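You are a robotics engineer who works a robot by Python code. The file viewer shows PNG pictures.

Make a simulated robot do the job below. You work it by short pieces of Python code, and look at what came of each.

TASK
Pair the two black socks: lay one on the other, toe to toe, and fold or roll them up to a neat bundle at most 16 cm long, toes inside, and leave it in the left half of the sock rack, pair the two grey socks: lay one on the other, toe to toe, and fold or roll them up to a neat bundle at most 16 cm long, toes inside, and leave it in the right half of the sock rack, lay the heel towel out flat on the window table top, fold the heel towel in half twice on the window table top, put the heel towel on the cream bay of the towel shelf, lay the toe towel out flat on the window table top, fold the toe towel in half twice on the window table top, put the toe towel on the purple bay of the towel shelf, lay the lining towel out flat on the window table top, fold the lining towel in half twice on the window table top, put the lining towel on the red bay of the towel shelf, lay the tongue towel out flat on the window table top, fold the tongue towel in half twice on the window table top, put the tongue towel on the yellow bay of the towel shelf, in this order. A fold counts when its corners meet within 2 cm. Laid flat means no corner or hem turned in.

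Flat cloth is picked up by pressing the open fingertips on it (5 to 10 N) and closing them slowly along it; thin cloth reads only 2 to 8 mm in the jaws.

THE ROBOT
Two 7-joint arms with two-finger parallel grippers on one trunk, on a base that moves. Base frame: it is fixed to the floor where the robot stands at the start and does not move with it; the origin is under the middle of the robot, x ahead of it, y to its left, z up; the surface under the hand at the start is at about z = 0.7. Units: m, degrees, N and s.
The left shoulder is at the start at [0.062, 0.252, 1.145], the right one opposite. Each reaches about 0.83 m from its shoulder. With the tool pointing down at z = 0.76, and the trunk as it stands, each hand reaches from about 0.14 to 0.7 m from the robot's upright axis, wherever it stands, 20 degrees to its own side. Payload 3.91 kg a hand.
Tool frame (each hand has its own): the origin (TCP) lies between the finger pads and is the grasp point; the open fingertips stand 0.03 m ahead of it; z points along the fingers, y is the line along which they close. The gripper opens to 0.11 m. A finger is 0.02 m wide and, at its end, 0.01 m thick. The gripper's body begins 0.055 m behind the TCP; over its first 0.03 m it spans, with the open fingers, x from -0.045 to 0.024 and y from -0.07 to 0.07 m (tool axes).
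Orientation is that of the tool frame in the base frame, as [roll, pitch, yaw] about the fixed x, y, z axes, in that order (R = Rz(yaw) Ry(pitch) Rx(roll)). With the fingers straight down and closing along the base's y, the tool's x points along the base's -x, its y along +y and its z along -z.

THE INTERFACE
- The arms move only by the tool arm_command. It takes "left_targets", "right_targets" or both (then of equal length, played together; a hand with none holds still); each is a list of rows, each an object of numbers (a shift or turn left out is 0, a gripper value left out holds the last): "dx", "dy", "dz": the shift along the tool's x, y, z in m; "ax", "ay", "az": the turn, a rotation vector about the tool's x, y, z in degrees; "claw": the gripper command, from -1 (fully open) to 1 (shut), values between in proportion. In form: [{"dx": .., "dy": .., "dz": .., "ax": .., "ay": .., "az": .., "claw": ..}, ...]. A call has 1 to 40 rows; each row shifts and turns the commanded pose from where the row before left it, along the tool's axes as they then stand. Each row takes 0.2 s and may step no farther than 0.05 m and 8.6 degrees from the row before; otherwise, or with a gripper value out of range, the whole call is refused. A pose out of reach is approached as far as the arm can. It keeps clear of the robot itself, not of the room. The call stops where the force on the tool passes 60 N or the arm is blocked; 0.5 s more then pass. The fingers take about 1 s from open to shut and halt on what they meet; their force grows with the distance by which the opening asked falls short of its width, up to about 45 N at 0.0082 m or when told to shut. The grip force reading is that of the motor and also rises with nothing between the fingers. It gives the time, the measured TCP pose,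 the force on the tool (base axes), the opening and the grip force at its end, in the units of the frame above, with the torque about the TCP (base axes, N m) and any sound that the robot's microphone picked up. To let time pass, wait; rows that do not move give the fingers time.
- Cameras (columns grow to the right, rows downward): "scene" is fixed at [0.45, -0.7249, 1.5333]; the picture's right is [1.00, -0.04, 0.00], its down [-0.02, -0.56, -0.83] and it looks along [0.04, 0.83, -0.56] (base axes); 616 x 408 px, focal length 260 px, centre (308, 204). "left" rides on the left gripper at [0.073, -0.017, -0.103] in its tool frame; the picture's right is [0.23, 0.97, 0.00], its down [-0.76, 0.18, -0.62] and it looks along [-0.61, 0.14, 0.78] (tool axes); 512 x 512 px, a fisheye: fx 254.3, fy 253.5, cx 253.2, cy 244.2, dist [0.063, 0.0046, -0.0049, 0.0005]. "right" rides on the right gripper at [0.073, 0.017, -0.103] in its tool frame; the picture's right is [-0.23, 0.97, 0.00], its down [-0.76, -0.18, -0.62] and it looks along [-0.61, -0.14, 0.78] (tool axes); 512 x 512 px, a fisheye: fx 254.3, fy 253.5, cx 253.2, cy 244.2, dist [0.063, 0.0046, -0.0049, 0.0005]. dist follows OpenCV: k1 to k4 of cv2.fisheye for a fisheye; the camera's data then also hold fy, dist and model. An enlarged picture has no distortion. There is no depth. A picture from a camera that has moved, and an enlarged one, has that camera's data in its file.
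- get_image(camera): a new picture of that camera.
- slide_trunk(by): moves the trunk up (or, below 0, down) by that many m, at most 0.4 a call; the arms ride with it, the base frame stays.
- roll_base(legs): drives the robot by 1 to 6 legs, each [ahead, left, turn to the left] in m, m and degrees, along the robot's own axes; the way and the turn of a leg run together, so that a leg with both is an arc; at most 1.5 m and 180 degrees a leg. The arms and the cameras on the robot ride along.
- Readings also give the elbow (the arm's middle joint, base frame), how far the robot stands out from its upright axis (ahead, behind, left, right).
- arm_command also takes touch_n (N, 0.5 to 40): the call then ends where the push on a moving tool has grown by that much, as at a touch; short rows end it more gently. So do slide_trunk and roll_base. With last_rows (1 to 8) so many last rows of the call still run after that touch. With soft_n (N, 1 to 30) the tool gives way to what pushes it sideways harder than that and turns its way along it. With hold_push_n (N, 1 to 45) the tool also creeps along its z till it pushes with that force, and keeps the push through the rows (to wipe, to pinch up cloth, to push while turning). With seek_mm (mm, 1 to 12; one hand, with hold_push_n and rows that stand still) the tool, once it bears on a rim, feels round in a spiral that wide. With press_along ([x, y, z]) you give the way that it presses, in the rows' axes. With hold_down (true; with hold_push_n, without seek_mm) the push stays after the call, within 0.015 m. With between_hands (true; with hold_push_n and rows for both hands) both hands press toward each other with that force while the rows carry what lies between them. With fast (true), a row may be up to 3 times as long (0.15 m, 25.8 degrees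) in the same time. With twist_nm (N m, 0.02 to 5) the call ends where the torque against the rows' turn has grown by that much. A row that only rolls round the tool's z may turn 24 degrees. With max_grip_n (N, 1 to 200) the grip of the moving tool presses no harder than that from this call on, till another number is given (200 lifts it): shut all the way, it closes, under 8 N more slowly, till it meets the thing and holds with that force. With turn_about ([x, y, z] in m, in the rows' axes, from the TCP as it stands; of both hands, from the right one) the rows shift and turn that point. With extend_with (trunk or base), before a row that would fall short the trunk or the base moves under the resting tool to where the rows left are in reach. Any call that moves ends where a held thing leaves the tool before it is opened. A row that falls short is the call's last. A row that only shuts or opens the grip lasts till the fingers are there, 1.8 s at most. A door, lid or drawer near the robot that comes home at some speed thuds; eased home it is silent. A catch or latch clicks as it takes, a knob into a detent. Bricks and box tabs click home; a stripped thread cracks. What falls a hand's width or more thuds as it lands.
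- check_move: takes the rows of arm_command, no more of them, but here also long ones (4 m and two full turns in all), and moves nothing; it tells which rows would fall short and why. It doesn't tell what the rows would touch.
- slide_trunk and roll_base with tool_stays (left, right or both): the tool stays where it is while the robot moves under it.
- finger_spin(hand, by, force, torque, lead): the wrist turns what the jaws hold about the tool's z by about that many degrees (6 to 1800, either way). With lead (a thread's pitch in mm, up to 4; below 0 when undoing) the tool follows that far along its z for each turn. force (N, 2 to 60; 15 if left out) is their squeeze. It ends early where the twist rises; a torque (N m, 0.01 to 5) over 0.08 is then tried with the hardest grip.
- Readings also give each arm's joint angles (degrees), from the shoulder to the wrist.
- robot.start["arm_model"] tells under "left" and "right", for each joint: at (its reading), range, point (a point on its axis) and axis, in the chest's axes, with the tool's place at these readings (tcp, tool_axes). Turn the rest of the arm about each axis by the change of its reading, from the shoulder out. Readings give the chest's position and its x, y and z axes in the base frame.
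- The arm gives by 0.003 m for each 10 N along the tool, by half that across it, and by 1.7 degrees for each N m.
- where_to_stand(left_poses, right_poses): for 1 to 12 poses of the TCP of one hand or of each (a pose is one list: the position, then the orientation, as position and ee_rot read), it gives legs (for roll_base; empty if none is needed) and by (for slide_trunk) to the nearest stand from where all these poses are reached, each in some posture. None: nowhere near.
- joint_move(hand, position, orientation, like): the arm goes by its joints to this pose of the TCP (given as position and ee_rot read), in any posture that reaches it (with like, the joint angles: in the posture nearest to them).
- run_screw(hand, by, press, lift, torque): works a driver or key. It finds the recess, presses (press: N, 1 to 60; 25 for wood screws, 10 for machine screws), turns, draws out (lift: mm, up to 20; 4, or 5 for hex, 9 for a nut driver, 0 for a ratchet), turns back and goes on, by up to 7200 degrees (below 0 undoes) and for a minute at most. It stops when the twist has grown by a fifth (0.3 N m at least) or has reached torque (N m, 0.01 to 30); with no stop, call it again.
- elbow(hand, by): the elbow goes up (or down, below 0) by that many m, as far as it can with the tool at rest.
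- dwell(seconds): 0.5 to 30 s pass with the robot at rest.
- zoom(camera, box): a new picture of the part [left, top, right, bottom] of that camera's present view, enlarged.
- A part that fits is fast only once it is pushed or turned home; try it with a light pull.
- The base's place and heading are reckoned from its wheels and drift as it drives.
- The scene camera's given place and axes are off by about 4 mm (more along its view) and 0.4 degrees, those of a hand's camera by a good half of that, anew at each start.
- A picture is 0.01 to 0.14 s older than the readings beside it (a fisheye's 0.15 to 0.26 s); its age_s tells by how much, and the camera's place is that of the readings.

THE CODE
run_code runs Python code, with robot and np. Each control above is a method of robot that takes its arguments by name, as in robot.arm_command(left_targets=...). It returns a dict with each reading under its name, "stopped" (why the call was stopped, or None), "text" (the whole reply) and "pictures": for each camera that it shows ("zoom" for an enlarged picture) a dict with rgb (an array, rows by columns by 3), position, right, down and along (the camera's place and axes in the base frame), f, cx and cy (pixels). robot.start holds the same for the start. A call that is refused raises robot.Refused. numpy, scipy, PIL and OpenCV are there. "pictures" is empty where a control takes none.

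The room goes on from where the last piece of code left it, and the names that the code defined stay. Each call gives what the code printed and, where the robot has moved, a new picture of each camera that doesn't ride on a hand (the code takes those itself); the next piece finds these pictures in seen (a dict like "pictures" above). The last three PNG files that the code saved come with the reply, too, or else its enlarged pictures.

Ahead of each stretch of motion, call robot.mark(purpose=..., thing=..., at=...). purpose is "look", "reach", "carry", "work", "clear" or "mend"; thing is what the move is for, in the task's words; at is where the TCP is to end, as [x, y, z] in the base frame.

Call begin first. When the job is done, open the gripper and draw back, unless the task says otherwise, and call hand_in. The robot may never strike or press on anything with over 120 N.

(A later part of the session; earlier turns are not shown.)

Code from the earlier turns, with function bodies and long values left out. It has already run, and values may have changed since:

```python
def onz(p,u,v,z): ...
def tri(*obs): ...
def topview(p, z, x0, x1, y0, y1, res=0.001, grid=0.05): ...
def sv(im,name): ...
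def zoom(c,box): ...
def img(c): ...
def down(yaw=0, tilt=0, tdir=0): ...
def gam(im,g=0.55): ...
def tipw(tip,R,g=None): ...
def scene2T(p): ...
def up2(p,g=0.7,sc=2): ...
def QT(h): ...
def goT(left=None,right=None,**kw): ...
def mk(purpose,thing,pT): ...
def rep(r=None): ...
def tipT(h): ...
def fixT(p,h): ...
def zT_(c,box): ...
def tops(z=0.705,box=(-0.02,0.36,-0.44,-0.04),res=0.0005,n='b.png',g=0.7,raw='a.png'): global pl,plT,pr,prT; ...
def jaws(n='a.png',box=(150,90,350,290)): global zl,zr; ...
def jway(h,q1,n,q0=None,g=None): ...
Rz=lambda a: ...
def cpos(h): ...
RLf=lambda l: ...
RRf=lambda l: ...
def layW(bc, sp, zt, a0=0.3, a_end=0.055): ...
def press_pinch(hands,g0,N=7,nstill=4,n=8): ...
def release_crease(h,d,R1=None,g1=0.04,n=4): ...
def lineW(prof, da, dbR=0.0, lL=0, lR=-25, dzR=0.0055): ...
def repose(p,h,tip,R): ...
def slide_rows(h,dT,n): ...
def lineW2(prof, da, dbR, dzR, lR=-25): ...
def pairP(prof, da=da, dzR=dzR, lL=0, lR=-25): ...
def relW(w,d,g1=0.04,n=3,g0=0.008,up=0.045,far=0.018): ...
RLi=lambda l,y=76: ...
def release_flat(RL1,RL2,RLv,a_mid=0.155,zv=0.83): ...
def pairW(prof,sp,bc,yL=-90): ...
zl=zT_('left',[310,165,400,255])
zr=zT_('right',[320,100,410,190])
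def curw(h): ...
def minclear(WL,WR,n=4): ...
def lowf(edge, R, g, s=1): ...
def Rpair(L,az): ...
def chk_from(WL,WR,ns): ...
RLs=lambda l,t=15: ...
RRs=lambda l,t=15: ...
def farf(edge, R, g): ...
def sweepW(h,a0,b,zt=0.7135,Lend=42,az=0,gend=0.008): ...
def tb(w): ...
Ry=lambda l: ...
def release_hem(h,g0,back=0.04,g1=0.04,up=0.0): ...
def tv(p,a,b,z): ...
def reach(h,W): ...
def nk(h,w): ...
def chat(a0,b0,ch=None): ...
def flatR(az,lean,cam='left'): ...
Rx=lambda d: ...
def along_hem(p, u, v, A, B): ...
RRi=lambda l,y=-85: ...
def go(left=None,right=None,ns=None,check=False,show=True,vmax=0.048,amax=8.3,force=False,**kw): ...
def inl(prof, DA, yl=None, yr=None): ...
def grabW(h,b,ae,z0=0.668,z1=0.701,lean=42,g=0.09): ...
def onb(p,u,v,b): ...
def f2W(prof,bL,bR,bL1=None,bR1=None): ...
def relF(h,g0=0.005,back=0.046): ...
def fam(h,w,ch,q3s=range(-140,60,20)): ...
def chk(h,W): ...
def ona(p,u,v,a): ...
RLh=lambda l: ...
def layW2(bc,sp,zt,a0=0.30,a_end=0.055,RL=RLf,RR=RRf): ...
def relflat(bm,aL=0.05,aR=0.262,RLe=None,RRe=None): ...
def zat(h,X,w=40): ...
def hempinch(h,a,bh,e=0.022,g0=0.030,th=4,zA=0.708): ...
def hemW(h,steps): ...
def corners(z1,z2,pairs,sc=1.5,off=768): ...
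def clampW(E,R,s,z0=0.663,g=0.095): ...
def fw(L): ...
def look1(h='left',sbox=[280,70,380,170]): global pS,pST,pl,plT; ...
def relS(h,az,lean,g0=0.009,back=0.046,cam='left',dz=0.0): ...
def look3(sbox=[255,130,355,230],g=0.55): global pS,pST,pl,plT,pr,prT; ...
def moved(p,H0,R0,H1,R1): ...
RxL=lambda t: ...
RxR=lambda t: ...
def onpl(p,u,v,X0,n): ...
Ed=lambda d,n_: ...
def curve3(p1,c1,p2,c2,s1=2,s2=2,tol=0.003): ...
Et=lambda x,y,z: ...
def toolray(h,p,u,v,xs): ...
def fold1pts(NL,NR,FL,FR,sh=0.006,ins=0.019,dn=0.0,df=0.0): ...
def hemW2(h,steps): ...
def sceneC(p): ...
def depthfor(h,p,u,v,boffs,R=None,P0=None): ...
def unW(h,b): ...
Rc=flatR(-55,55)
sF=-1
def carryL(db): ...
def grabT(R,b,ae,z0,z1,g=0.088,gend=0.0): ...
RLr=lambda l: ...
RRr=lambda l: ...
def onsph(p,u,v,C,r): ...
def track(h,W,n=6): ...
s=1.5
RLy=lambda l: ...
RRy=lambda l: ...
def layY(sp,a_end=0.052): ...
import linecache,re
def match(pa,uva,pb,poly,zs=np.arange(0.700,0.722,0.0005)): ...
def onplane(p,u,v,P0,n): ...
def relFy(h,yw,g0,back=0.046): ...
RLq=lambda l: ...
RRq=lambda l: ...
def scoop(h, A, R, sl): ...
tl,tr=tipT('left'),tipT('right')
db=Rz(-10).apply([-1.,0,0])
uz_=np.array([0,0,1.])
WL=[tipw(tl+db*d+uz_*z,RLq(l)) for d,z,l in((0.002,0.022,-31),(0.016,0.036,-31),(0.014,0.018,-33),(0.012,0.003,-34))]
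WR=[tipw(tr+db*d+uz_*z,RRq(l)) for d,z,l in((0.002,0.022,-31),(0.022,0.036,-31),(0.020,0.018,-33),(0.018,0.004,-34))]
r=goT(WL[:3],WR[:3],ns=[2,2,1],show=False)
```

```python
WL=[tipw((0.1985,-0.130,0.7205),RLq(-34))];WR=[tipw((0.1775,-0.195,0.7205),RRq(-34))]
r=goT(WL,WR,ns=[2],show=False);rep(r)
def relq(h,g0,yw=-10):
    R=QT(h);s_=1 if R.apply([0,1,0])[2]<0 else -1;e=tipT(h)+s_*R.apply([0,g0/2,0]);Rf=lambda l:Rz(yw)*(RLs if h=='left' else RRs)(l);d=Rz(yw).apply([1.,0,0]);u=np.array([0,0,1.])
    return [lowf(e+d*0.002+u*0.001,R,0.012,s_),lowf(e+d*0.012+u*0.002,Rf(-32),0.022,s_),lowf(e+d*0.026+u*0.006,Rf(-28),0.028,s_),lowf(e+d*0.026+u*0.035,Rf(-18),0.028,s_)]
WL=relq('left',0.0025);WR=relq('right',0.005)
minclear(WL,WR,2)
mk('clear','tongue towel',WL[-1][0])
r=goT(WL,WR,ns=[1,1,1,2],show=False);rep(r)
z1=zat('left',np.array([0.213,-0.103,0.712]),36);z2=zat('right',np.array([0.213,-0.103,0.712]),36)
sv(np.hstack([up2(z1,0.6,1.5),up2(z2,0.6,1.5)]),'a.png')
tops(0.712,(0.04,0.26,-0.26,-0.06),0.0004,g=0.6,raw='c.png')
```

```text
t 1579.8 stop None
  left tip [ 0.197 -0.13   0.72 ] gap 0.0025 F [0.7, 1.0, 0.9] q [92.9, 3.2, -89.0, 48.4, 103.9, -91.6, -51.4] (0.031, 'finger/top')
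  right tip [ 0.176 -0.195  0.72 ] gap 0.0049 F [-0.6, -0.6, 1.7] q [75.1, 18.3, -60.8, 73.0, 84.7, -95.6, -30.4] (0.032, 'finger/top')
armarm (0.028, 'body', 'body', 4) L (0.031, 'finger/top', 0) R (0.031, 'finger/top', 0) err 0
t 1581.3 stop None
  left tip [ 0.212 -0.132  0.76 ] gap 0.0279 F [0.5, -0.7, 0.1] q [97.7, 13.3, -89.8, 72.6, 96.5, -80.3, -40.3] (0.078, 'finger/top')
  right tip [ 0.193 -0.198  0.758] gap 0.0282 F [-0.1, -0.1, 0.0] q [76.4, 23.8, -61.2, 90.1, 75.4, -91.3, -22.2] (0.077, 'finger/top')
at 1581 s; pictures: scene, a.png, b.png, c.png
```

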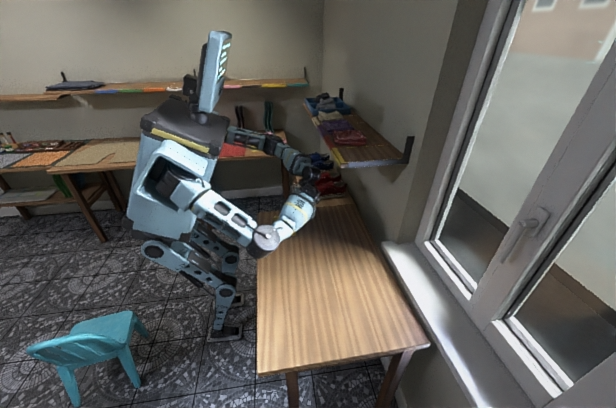

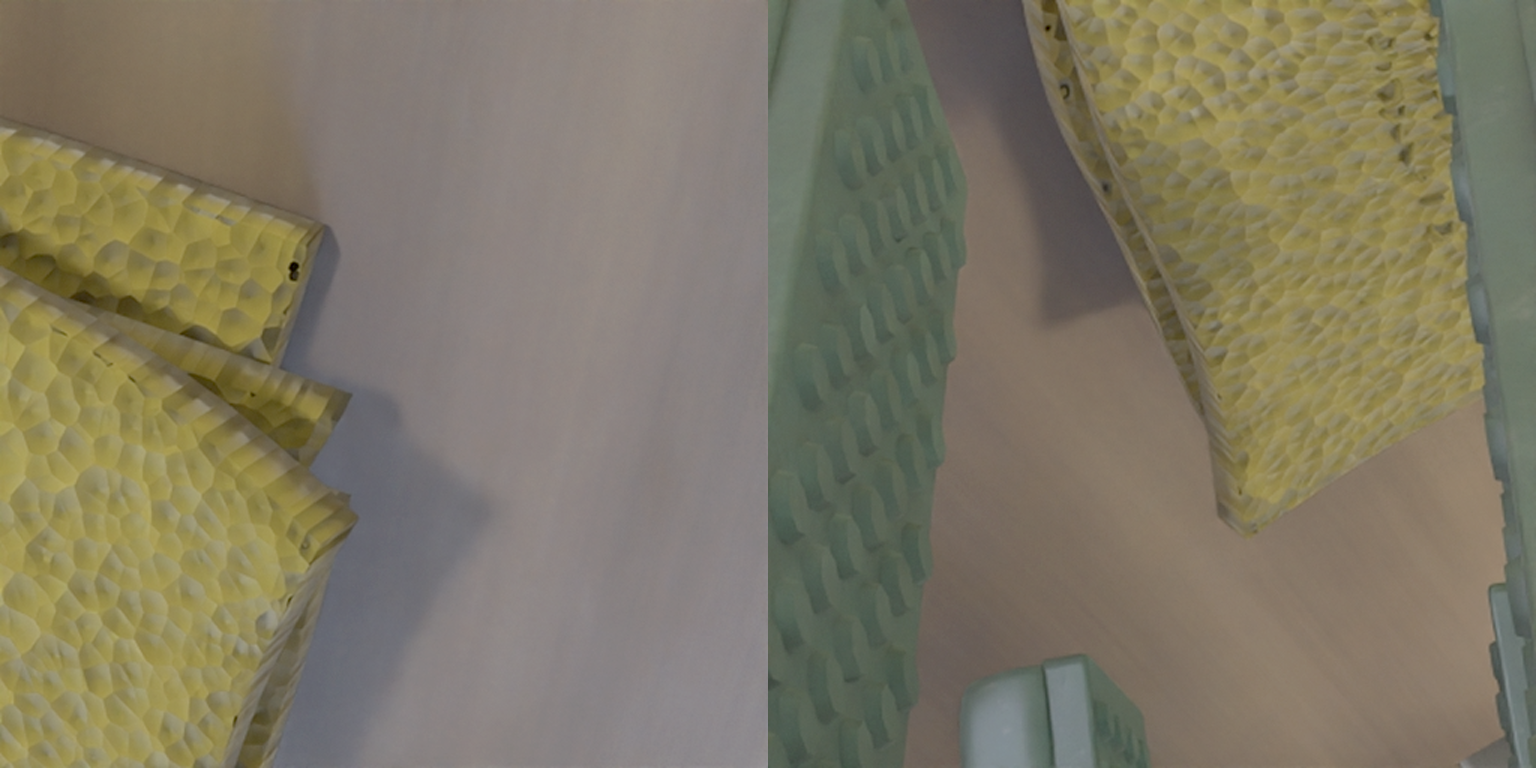

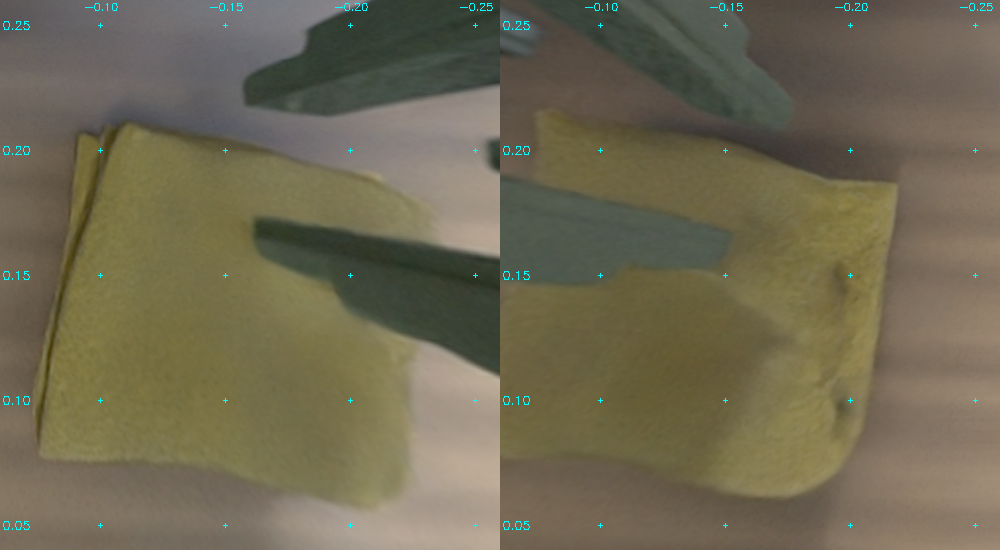

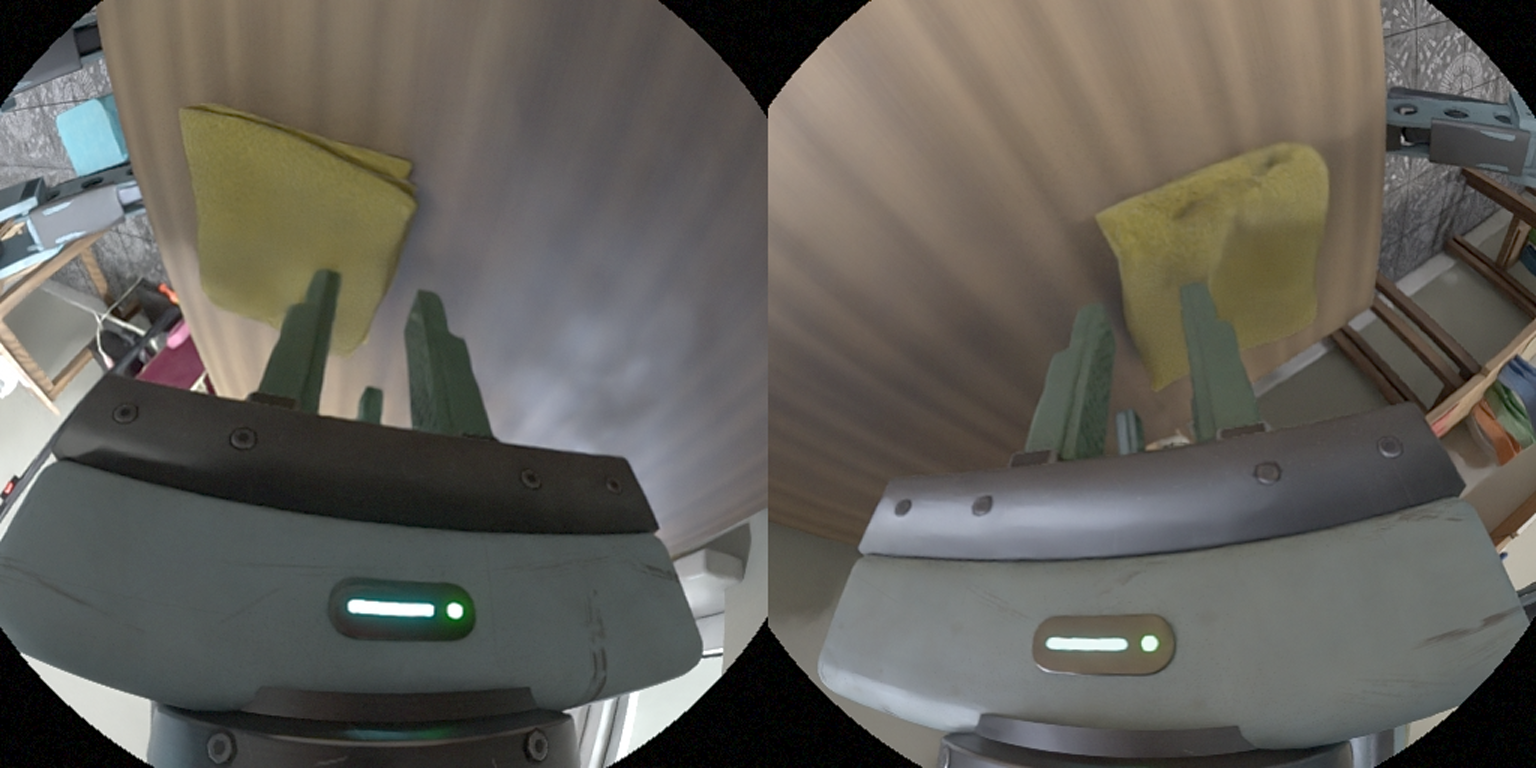

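```python
print('L4',tri((z1,335/s,535/s),(z2,(1252-768)/s,535/s)),'L4b',tri((z1,357/s,517/s),(z2,(1222-768)/s,515/s)))
print('L1',onz(z1,326/s,226/s,0.7005).round(4))
for nm,uv,zs in(('L2',(351,394),(0.706,0.709)),('L3',(350,494),(0.713,0.718)),('L4',(357,517),(0.718,0.722))): print(nm,[onz(z1,uv[0]/s,uv[1]/s,z_).round(4) for z_ in zs])
z3=zat('right',np.array([0.165,-0.2,0.712]),55); z4=zat('left',np.array([0.18,-0.2,0.715]),30)
sv(np.hstack([up2(z4,0.6,1.5),up2(z3,0.6,1.5)]),'a.png')
```

```text
L4 (array([ 0.2136, -0.1021,  0.7311]), [0.0024, 0.0024]) L4b (array([ 0.2147, -0.1022,  0.7278]), [0.0018, 0.0018])
L1 [ 0.2049 -0.0954  0.7005]
L2 [array([ 0.2098, -0.1043,  0.706 ]), array([ 0.2105, -0.103 ,  0.709 ])]
L3 [array([ 0.2124, -0.1082,  0.713 ]), array([ 0.2136, -0.1058,  0.718 ])]
L4 [array([ 0.2143, -0.1073,  0.718 ]), array([ 0.2152, -0.1054,  0.722 ])]
at 1581 s; pictures: a.png
```

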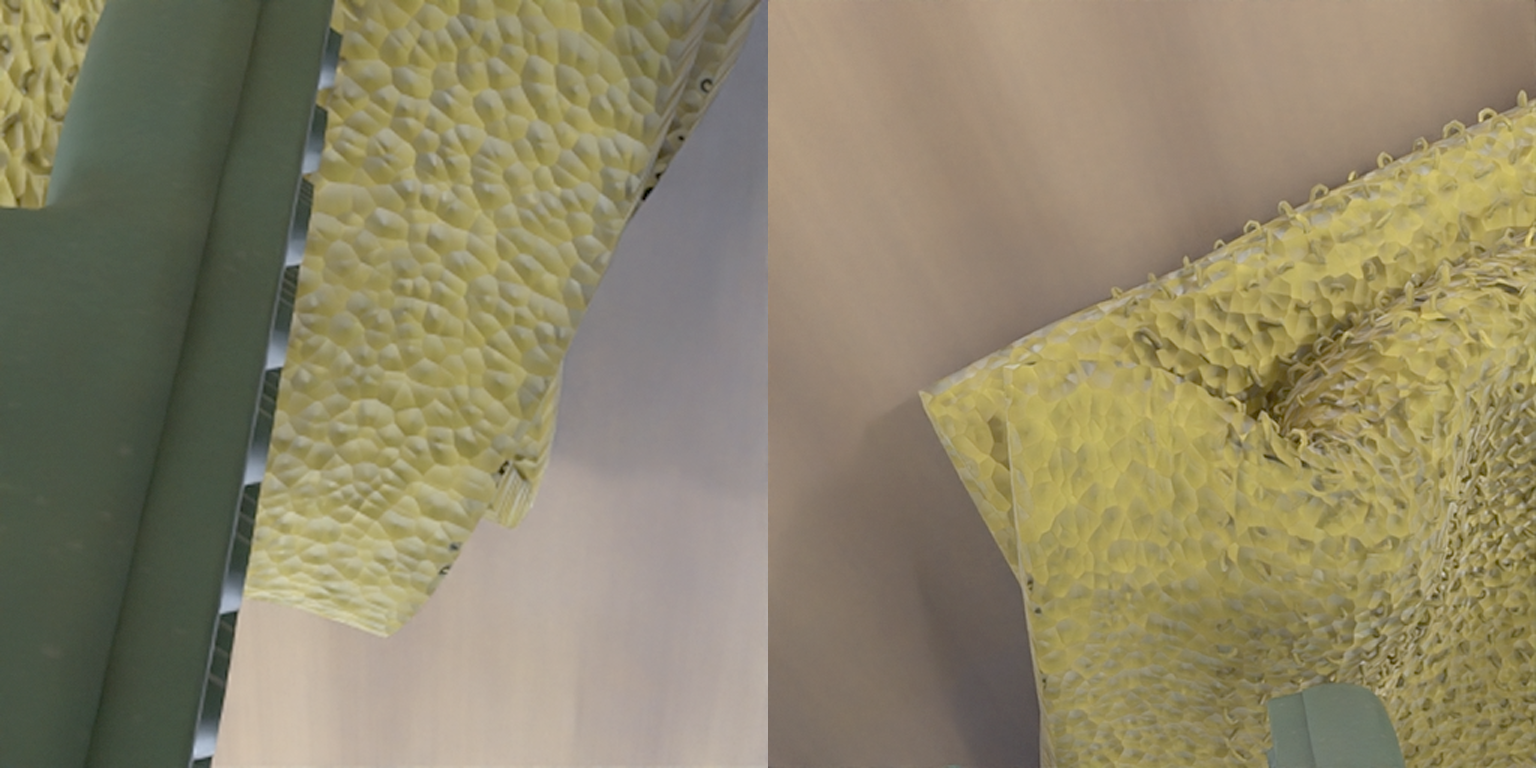

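```python
WL=[tipw((0.208,-0.114,0.748),RLq(-6),0.008),tipw((0.2065,-0.1115,0.7165),RLq(-2),0.008),tipw((0.208,-0.108,0.75),RLq(0),0.02)]
WR=[tipw((0.166,-0.193,0.752),RRq(-6),0.016),tipw((0.160,-0.193,0.7195),RRq(-2),0.016),tipw((0.162,-0.194,0.752),RRq(0),0.02)]
minclear(WL,WR,2); goT(WL,WR,ns=[2,2,1],check=True)
mk('work','tongue towel',WL[1][0])
r=goT(WL,WR,ns=[2,2,2],show=False);rep(r)
z1=zat('left',np.array([0.21,-0.1,0.712]),40);z2=zat('right',np.array([0.165,-0.2,0.712]),55)
sv(np.hstack([up2(z1,0.6,1.5),up2(z2,0.6,1.5)]),'a.png')
tops(0.712,(0.04,0.26,-0.26,-0.06),0.0004,g=0.6,raw='c.png')
```

```text
armarm (0.039, 'body', 'body', 0) L (0.044, 'finger/top', 3) R (0.047, 'finger/top', 3) err 0
[2, 2, 1] every row is in reach
t 1582.9 stop None
  left tip [ 0.205 -0.107  0.749] gap 0.02 F [0.2, -0.3, -0.6] q [97.9, 24.9, -93.4, 95.0, 79.1, -66.9, -29.5] (0.076, 'finger/top')
  right tip [ 0.162 -0.193  0.751] gap 0.0202 F [-0.1, 0.5, 0.0] q [73.0, 29.4, -67.0, 110.8, 56.5, -85.8, -10.4] (0.078, 'finger/top')
at 1583 s; pictures: scene, a.png, b.png, c.png
```

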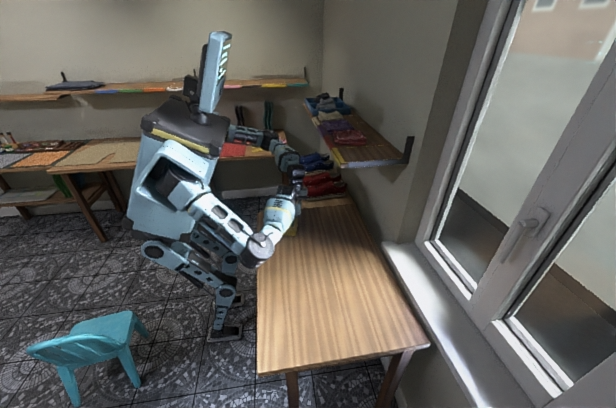

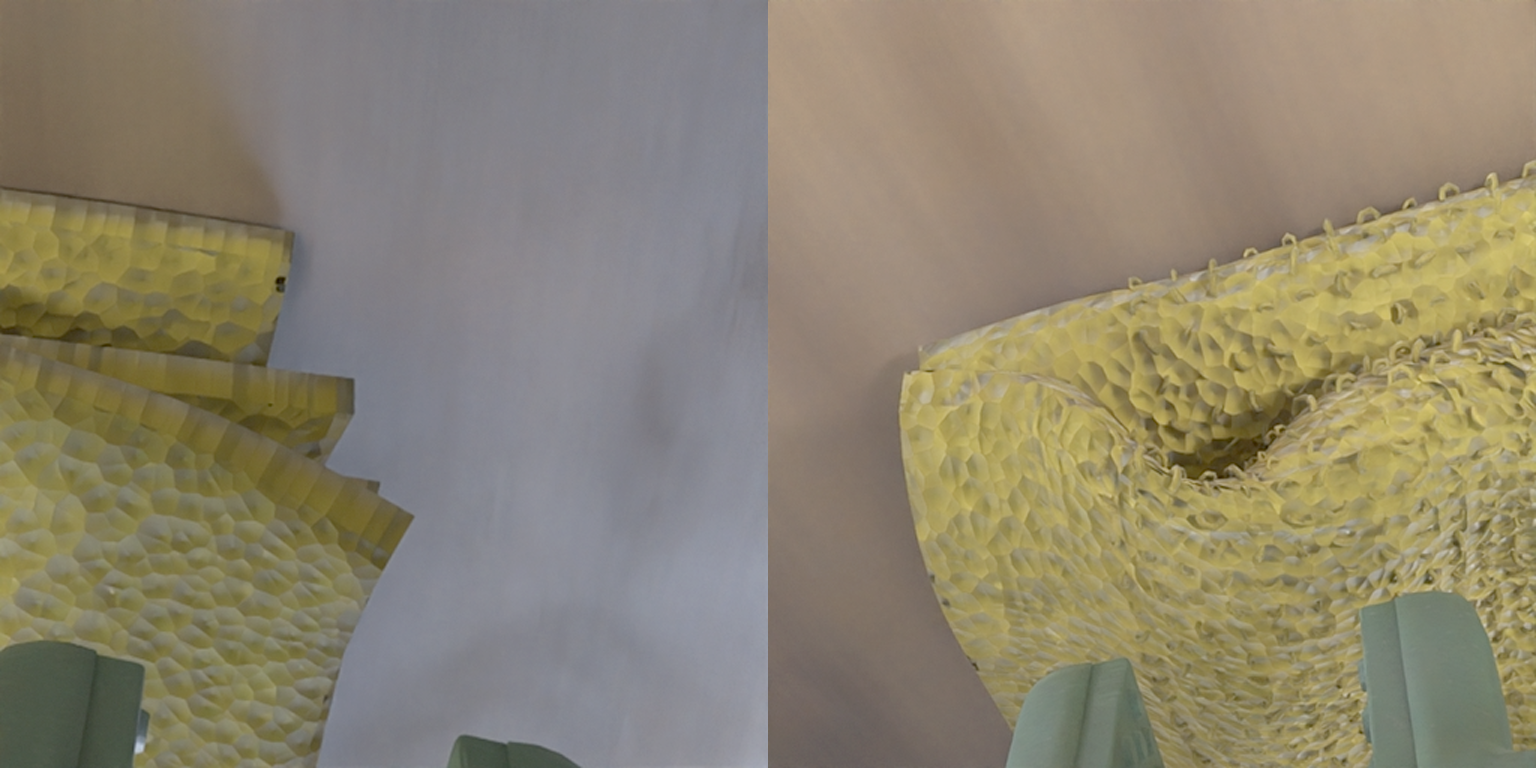

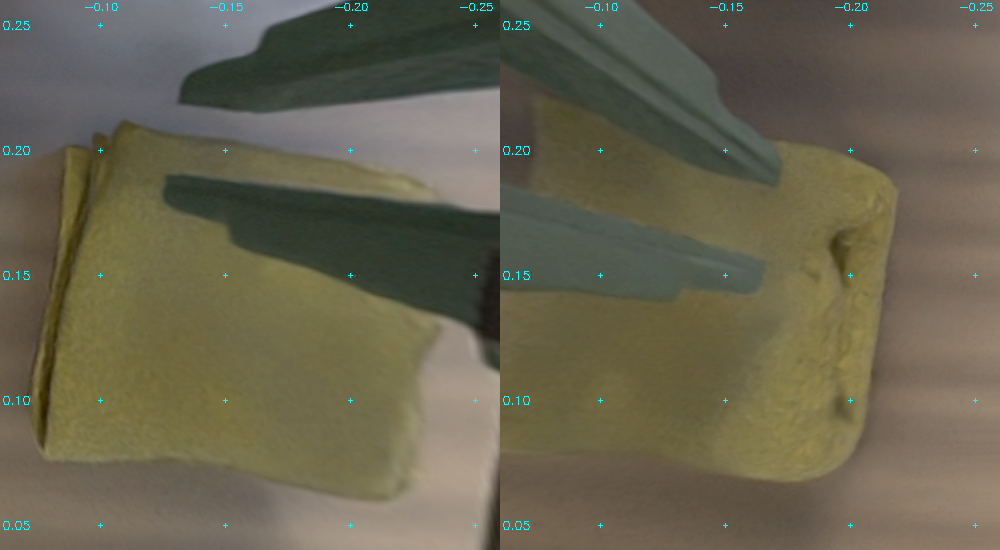

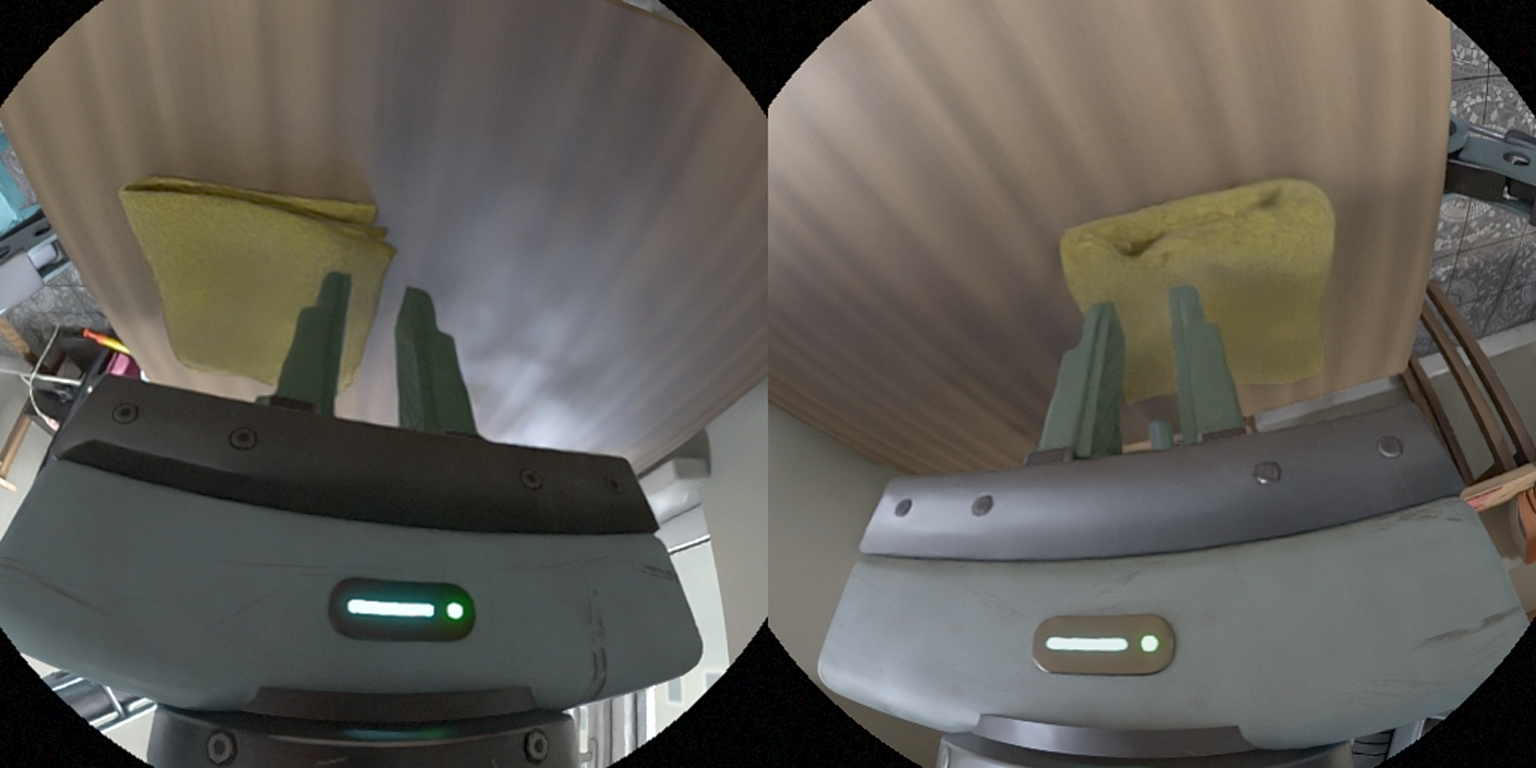

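```python
z5=zat('right',np.array([0.21,-0.1,0.722]),30); sv(up2(z5,0.6,1.5),'a.png')
print('L1',onz(z1,293/s,233/s,0.7005).round(4),onz(z1,284/s,272/s,0.7045).round(4))
for nm,uv,zs in(('L2',(354,379),(0.705,0.708)),('L3',(379,482),(0.711,0.716,0.72)),('L4',(413,517),(0.715,0.72,0.724))): print(nm,[onz(z1,uv[0]/s,uv[1]/s,z_).round(4) for z_ in zs])
z6=sceneC(scene2T(zoom('scene',[270,208,310,240]))); sv(up2(z6,0.6,1.5),'b.png')
```

```text
L1 [ 0.202  -0.0928  0.7005] [ 0.2016 -0.0937  0.7045]
L2 [array([ 0.2076, -0.102 ,  0.705 ]), array([ 0.2076, -0.1001,  0.708 ])]
L3 [array([ 0.2103, -0.1072,  0.711 ]), array([ 0.2102, -0.1036,  0.716 ]), array([ 0.2102, -0.1008,  0.72  ])]
L4 [array([ 0.2132, -0.1073,  0.715 ]), array([ 0.213 , -0.1037,  0.72  ]), array([ 0.2129, -0.1007,  0.724 ])]
at 1583 s; pictures: a.png, b.png
```

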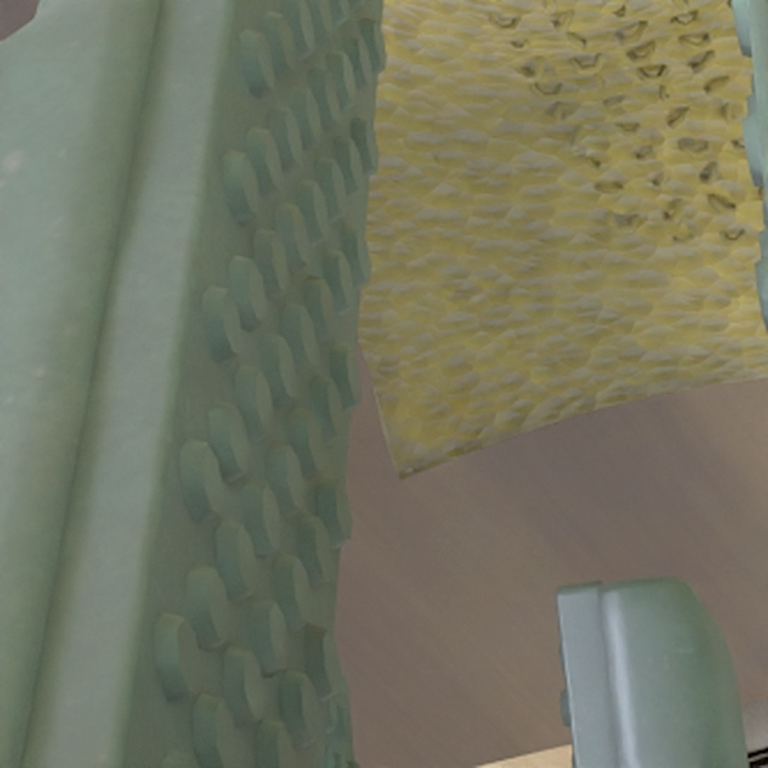

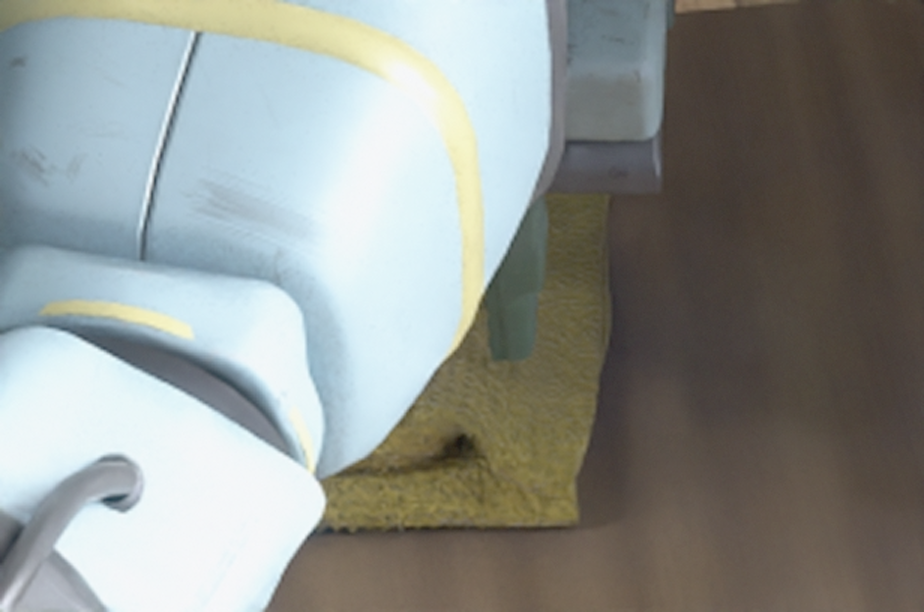

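```python
print('L4',tri((z1,385/s,566/s),(z5,402/s,477/s)))
WL=[tipw((0.205,-0.04,0.795),flatR(-22,-3),0.05),tipw((0.17,0.04,0.795),flatR(-42,22),0.08),tipw((0.12,0.08,0.755),flatR(-55,45),0.095)]
WR=[tipw((0.155,-0.18,0.76),down(68,10,80),0.04),tipw((0.143,-0.155,0.752),down(50,3,80),0.05),tipw((0.138,-0.141,0.732),down(40),0.05)]
W=[tipw((0.138,-0.140,0.7143),down(40)),tipw((0.167,-0.096,0.7143),down(87)),tipw((0.191,-0.039,0.7143),down(134))]
minclear(WL+[WL[-1]]*3,WR+W,3); goT(WL+[WL[-1]]*3,WR+W,ns=[4,5,4,2,7,7],check=True)
```

```text
L4 (array([ 0.2103, -0.0995,  0.7312]), [0.0008, 0.0008])
armarm (0.062, 'body', 'body', 0) L (0.093, 'finger/top', 0) R (0.043, 'finger/top', 11) err 0
[4, 5, 4, 2, 7, 7] every row is in reach
at 1583 s; pictures: scene
```

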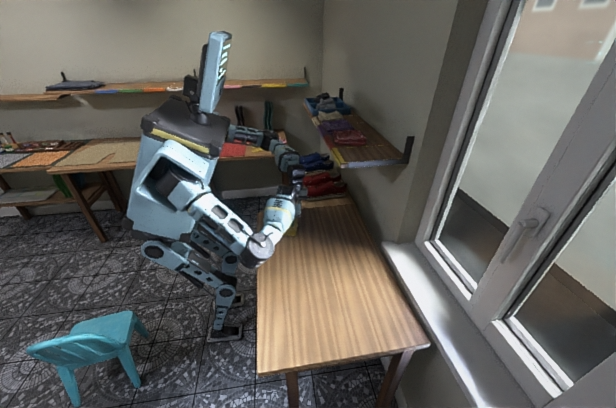

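```python
mk('reach','tongue towel',WR[-1][0])
r=goT(WL,WR,ns=[4,5,4],show=False)
mk('carry','tongue towel',W[-1][0])
r=goT(None,W,ns=[2,7,7],show=False);rep(r)
pr=img('right');prT=fixT(pr,'right');t1=gam(topview(prT,0.716,0.06,0.30,-0.16,0.08,res=0.0004),0.6)
z1=zat('left',np.array([0.145,0.025,0.705]),44);sv(up2(z1,0.6,1.5),'a.png');sv(t1,'b.png')
```

```text
t 1589.8 stop None
  left tip [0.122 0.081 0.755] gap 0.0947 F [0.7, -0.1, 0.7] q [86.4, 76.3, -104.5, 129.4, 32.2, -19.0, -64.0] (0.12, 'finger/top')
  right tip [ 0.194 -0.039  0.715] gap 0.0502 F [-0.3, -1.2, 3.1] q [87.0, -5.8, -84.3, 69.3, 59.0, -87.4, -60.3] (0.045, 'finger/top')
at 1590 s; pictures: scene, a.png, b.png
```

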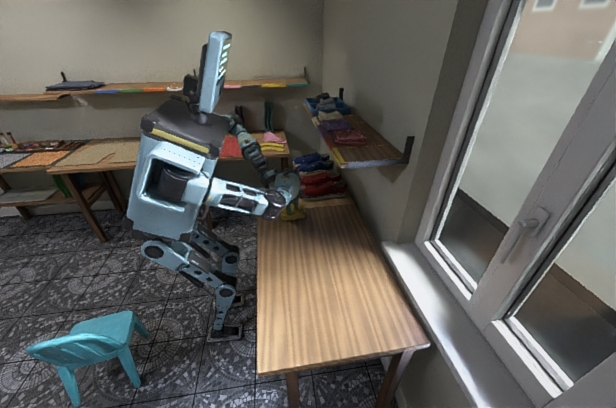

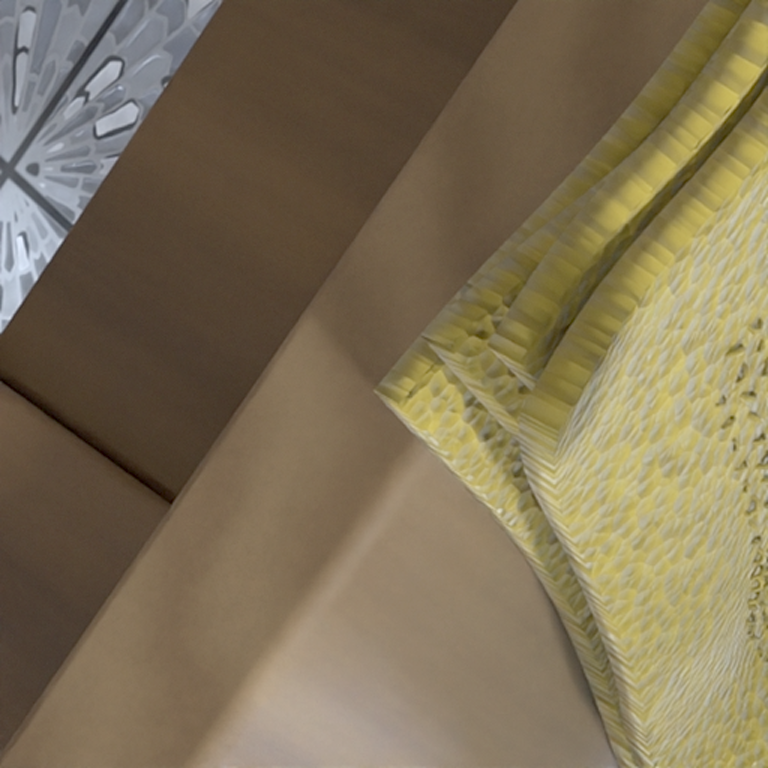

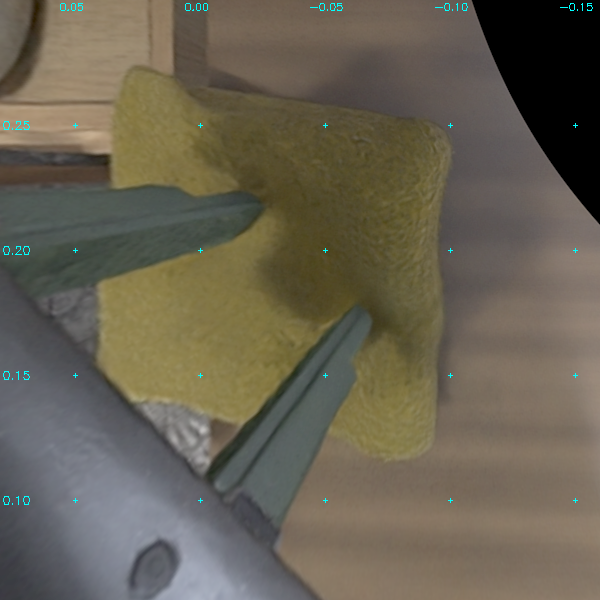

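```python
for nm,uv,zs in(('L1',(378,393),(0.697,0.702)),('L2',(427,338),(0.700,0.706)),('L3',(495,345),(0.708,0.716)),('L4',(535,440),(0.722,0.73))):
    print(nm,[onz(z1,uv[0]/s,uv[1]/s,z).round(3) for z in zs])
print('edge',onz(z1,300/s,625/s,0.70).round(3))
W=[tipw((0.192,-0.042,0.75),down(134)),tipw((0.19,-0.15,0.80),down(122)),tipw((0.19,-0.36,0.83),down(112),0.02)]
minclear(None,W,3)
mk('clear','tongue towel',W[-1][0])
r=goT(None,W,ns=[2,3,5],show=False);rep(r)
z1=zat('left',np.array([0.145,0.025,0.705]),44);sv(up2(z1,0.6,1.5),'a.png')
z6=sceneC(scene2T(zoom('scene',[275,198,320,228]))); sv(up2(z6,0.6,1.5),'b.png')
```

```text
L1 [array([0.147, 0.018, 0.697]), array([0.146, 0.024, 0.702])]
L2 [array([0.155, 0.02 , 0.7  ]), array([0.153, 0.028, 0.706])]
L3 [array([0.158, 0.02 , 0.708]), array([0.155, 0.031, 0.716])]
L4 [array([0.15 , 0.024, 0.722]), array([0.148, 0.037, 0.73 ])]
edge [0.121 0.009 0.7  ]
armarm (0.099, 'finger', 'body', 0) L (0.12, 'finger/top', 0) R (0.055, 'finger/top', 0) err 0
t 1592.3 stop None
  left tip [0.122 0.082 0.755] gap 0.0947 F [-0.6, 0.1, 0.7] q [86.5, 76.3, -104.5, 129.4, 32.2, -19.0, -64.0] (0.121, 'finger/top')
  right tip [ 0.188 -0.362  0.828] gap 0.0199 F [0.5, 0.0, -0.5] q [88.2, 48.4, -68.4, 114.7, 72.1, -96.5, -51.1] (0.117, 'fore/shelf')
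at 1592 s; pictures: scene, a.png, b.png
```

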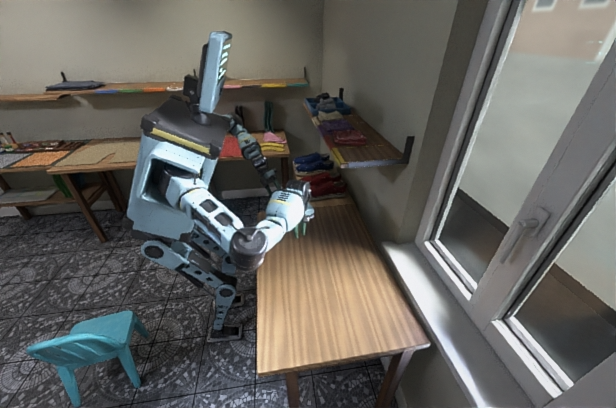

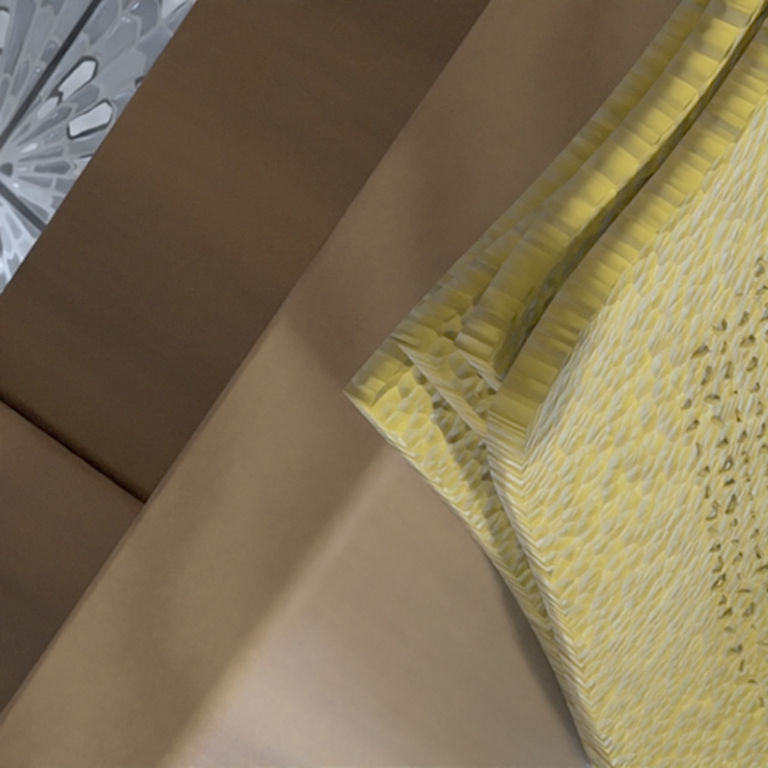

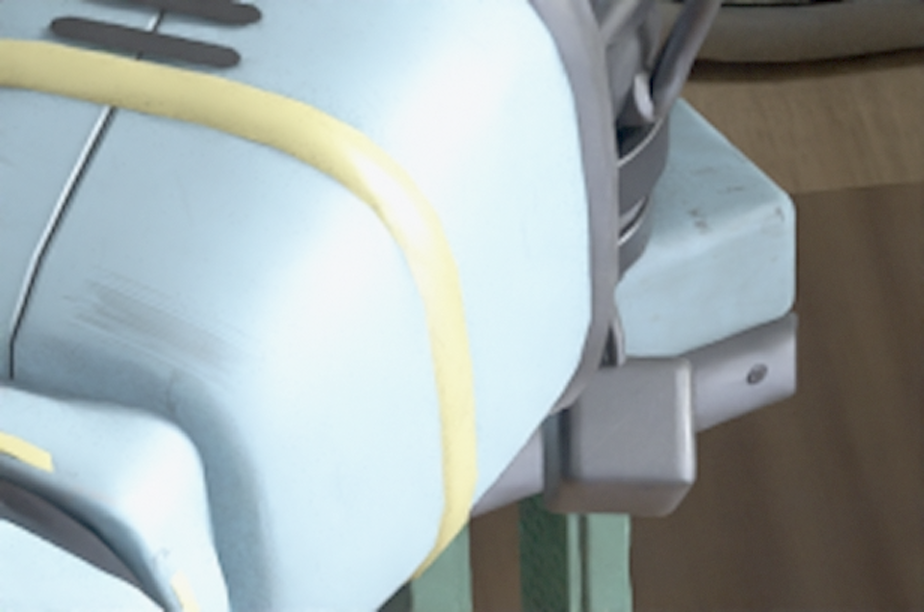

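```python
R5=flatR(-55,50);sU=-sF
W=[lowf((0.165,0.022,0.757),flatR(-55,48),0.095,sU),lowf((0.193,-0.017,0.733),R5,0.095,sU),lowf((0.195,-0.02,0.7148),R5,0.095,sU),lowf((0.195,-0.006,0.7148),R5,0.095,sU),lowf((0.19,-0.008,0.735),flatR(-55,53),0.095,sU)]
minclear(W,None,3); goT(W,None,ns=[2,2,1,2,1],check=True)
mk('work','tongue towel',W[3][0])
r=goT(W,None,ns=[2,2,2,2,1],show=False);rep(r)
z1=zat('left',np.array([0.152,0.04,0.705]),50);sv(up2(z1,0.6,1.5),'a.png'); look1() if False else None
pl=img('left');plT=fixT(pl,'left');sv(up2(pl,0.6,1.5),'b.png')
```

```text
armarm (0.346, 'body', 'body', 5) L (0.014, 'finger/top', 8) R (0.117, 'fore/shelf', 0) err 0
[2, 2, 1, 2, 1] every row is in reach
t 1594.8 stop None
  left tip [0.174 0.013 0.694] gap 0.0947 F [-0.3, -0.3, -0.5] q [68.4, 59.2, -89.4, 112.6, 14.1, -13.2, -51.7] (0.034, 'finger/top')
  right tip [ 0.188 -0.363  0.828] gap 0.0199 F [-0.1, -0.1, 0.3] q [88.2, 48.3, -68.5, 114.6, 72.1, -96.5, -51.0] (0.117, 'fore/shelf')
at 1595 s; pictures: scene, a.png, b.png
```

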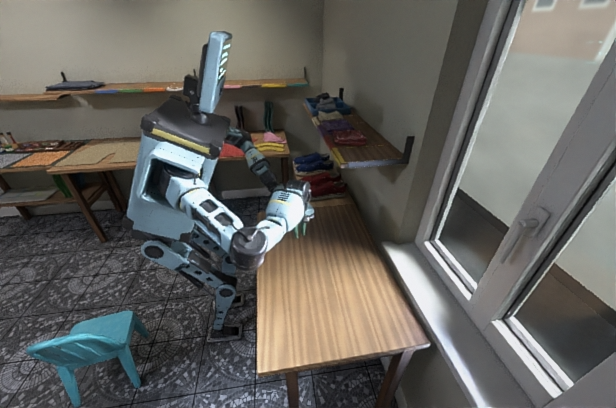

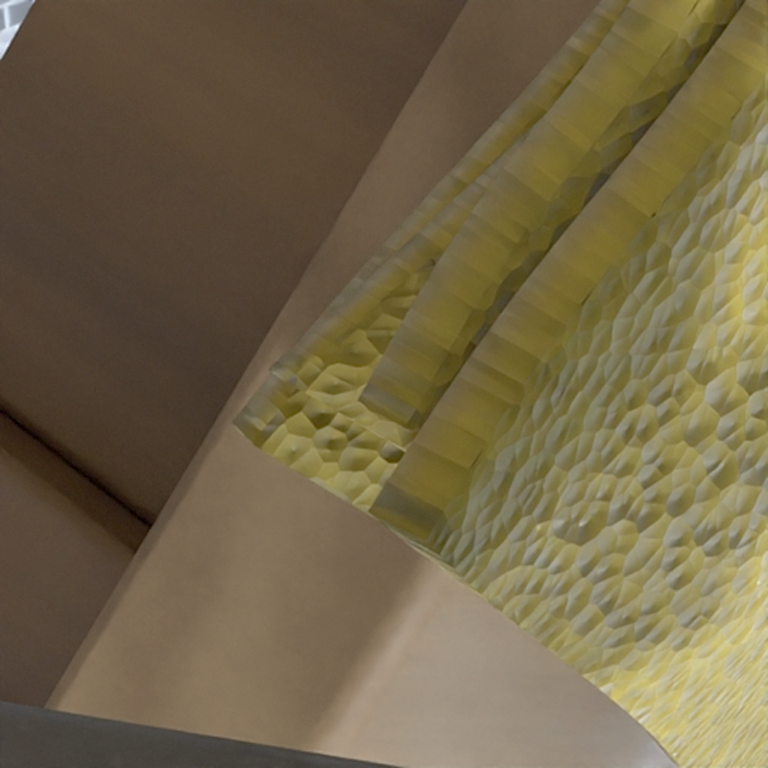

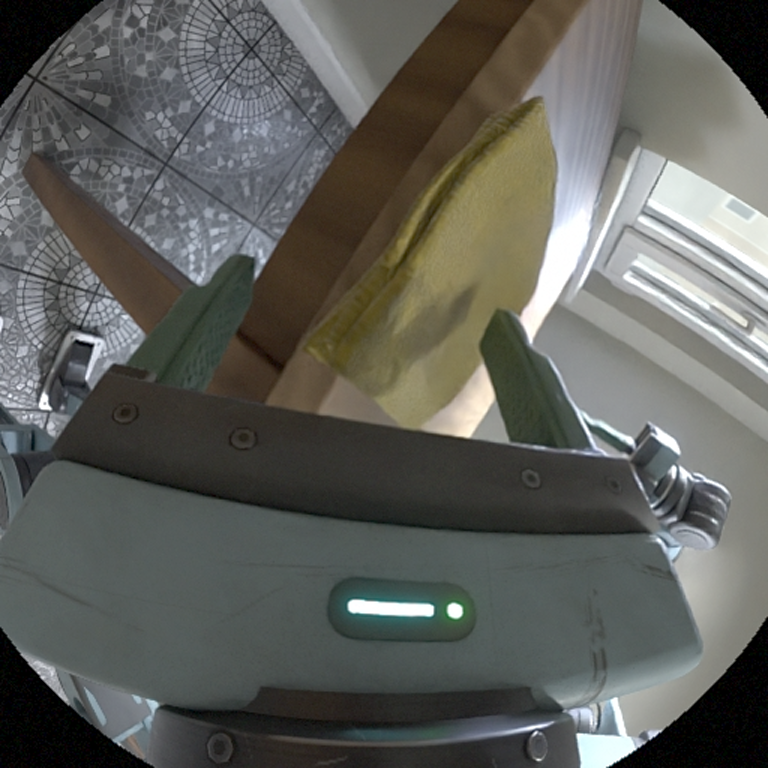

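```python
for nm,uv,zs in(('L1',(234,422),(0.692,0.696,0.70)),('L2',(272,368),(0.696,0.70,0.704)),('L3',(361,397),(0.704,0.708,0.712)),('L4',(371,512),(0.712,0.718,0.724))):
    print(nm,[onz(z1,uv[0]/s,uv[1]/s,z).round(3) for z in zs])
print('edge',onz(z1,375/s,660/s,0.70).round(3), z1['position'])
```

```text
L1 [array([0.143, 0.036, 0.692]), array([0.144, 0.042, 0.696]), array([0.146, 0.048, 0.7  ])]
L2 [array([0.149, 0.041, 0.696]), array([0.15 , 0.048, 0.7  ]), array([0.151, 0.054, 0.704])]
L3 [array([0.151, 0.043, 0.704]), array([0.152, 0.05 , 0.708]), array([0.153, 0.057, 0.712])]
L4 [array([0.146, 0.049, 0.712]), array([0.148, 0.06 , 0.718]), array([0.15 , 0.071, 0.724])]
edge [0.129 0.012 0.7  ] [0.16430119 0.14958214 0.76523445]
at 1595 s; pictures: none, as the robot has not moved
```

```python
E=np.array([0.161,0.0195,0.703])
W=clampW(E,Rc,sF)
minclear(W,None,2)
mk('reach','tongue towel',W[-1][0])
r=goT(W,None,ns=[2,1,1,1,1,1,1,2],show=False);rep(r)
z1=zT_('left',[170,90,350,270]);sv(up2(z1,0.6,1.5),'a.png')
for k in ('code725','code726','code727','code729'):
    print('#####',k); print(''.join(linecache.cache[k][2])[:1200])
```

```text
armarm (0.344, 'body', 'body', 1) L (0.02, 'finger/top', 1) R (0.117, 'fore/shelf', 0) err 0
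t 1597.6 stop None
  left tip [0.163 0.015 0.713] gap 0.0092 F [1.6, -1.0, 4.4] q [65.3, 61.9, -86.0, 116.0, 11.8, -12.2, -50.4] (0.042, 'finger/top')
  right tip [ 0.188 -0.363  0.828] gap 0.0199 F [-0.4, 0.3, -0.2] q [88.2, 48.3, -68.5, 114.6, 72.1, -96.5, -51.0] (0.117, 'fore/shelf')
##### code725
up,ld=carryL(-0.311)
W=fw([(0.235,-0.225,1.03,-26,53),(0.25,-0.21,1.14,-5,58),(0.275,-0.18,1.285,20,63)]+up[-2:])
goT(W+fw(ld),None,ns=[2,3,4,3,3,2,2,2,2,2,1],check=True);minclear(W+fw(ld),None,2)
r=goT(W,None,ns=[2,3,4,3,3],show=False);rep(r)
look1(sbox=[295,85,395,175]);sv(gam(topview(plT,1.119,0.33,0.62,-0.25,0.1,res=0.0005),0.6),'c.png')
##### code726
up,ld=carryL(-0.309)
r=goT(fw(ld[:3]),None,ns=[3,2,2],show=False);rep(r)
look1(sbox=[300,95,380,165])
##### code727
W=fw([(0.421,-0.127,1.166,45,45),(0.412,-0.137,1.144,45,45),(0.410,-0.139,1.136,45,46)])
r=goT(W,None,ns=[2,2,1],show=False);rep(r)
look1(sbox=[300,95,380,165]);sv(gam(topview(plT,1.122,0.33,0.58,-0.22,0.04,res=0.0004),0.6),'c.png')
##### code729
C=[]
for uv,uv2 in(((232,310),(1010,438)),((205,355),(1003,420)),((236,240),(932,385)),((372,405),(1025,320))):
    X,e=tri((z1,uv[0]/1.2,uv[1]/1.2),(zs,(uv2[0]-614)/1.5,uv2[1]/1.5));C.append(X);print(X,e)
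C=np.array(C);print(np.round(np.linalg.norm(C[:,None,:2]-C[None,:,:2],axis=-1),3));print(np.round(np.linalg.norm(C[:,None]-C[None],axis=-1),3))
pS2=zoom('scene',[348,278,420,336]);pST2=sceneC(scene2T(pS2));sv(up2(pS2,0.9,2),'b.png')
at 1598 s; pictures: scene, a.png
```

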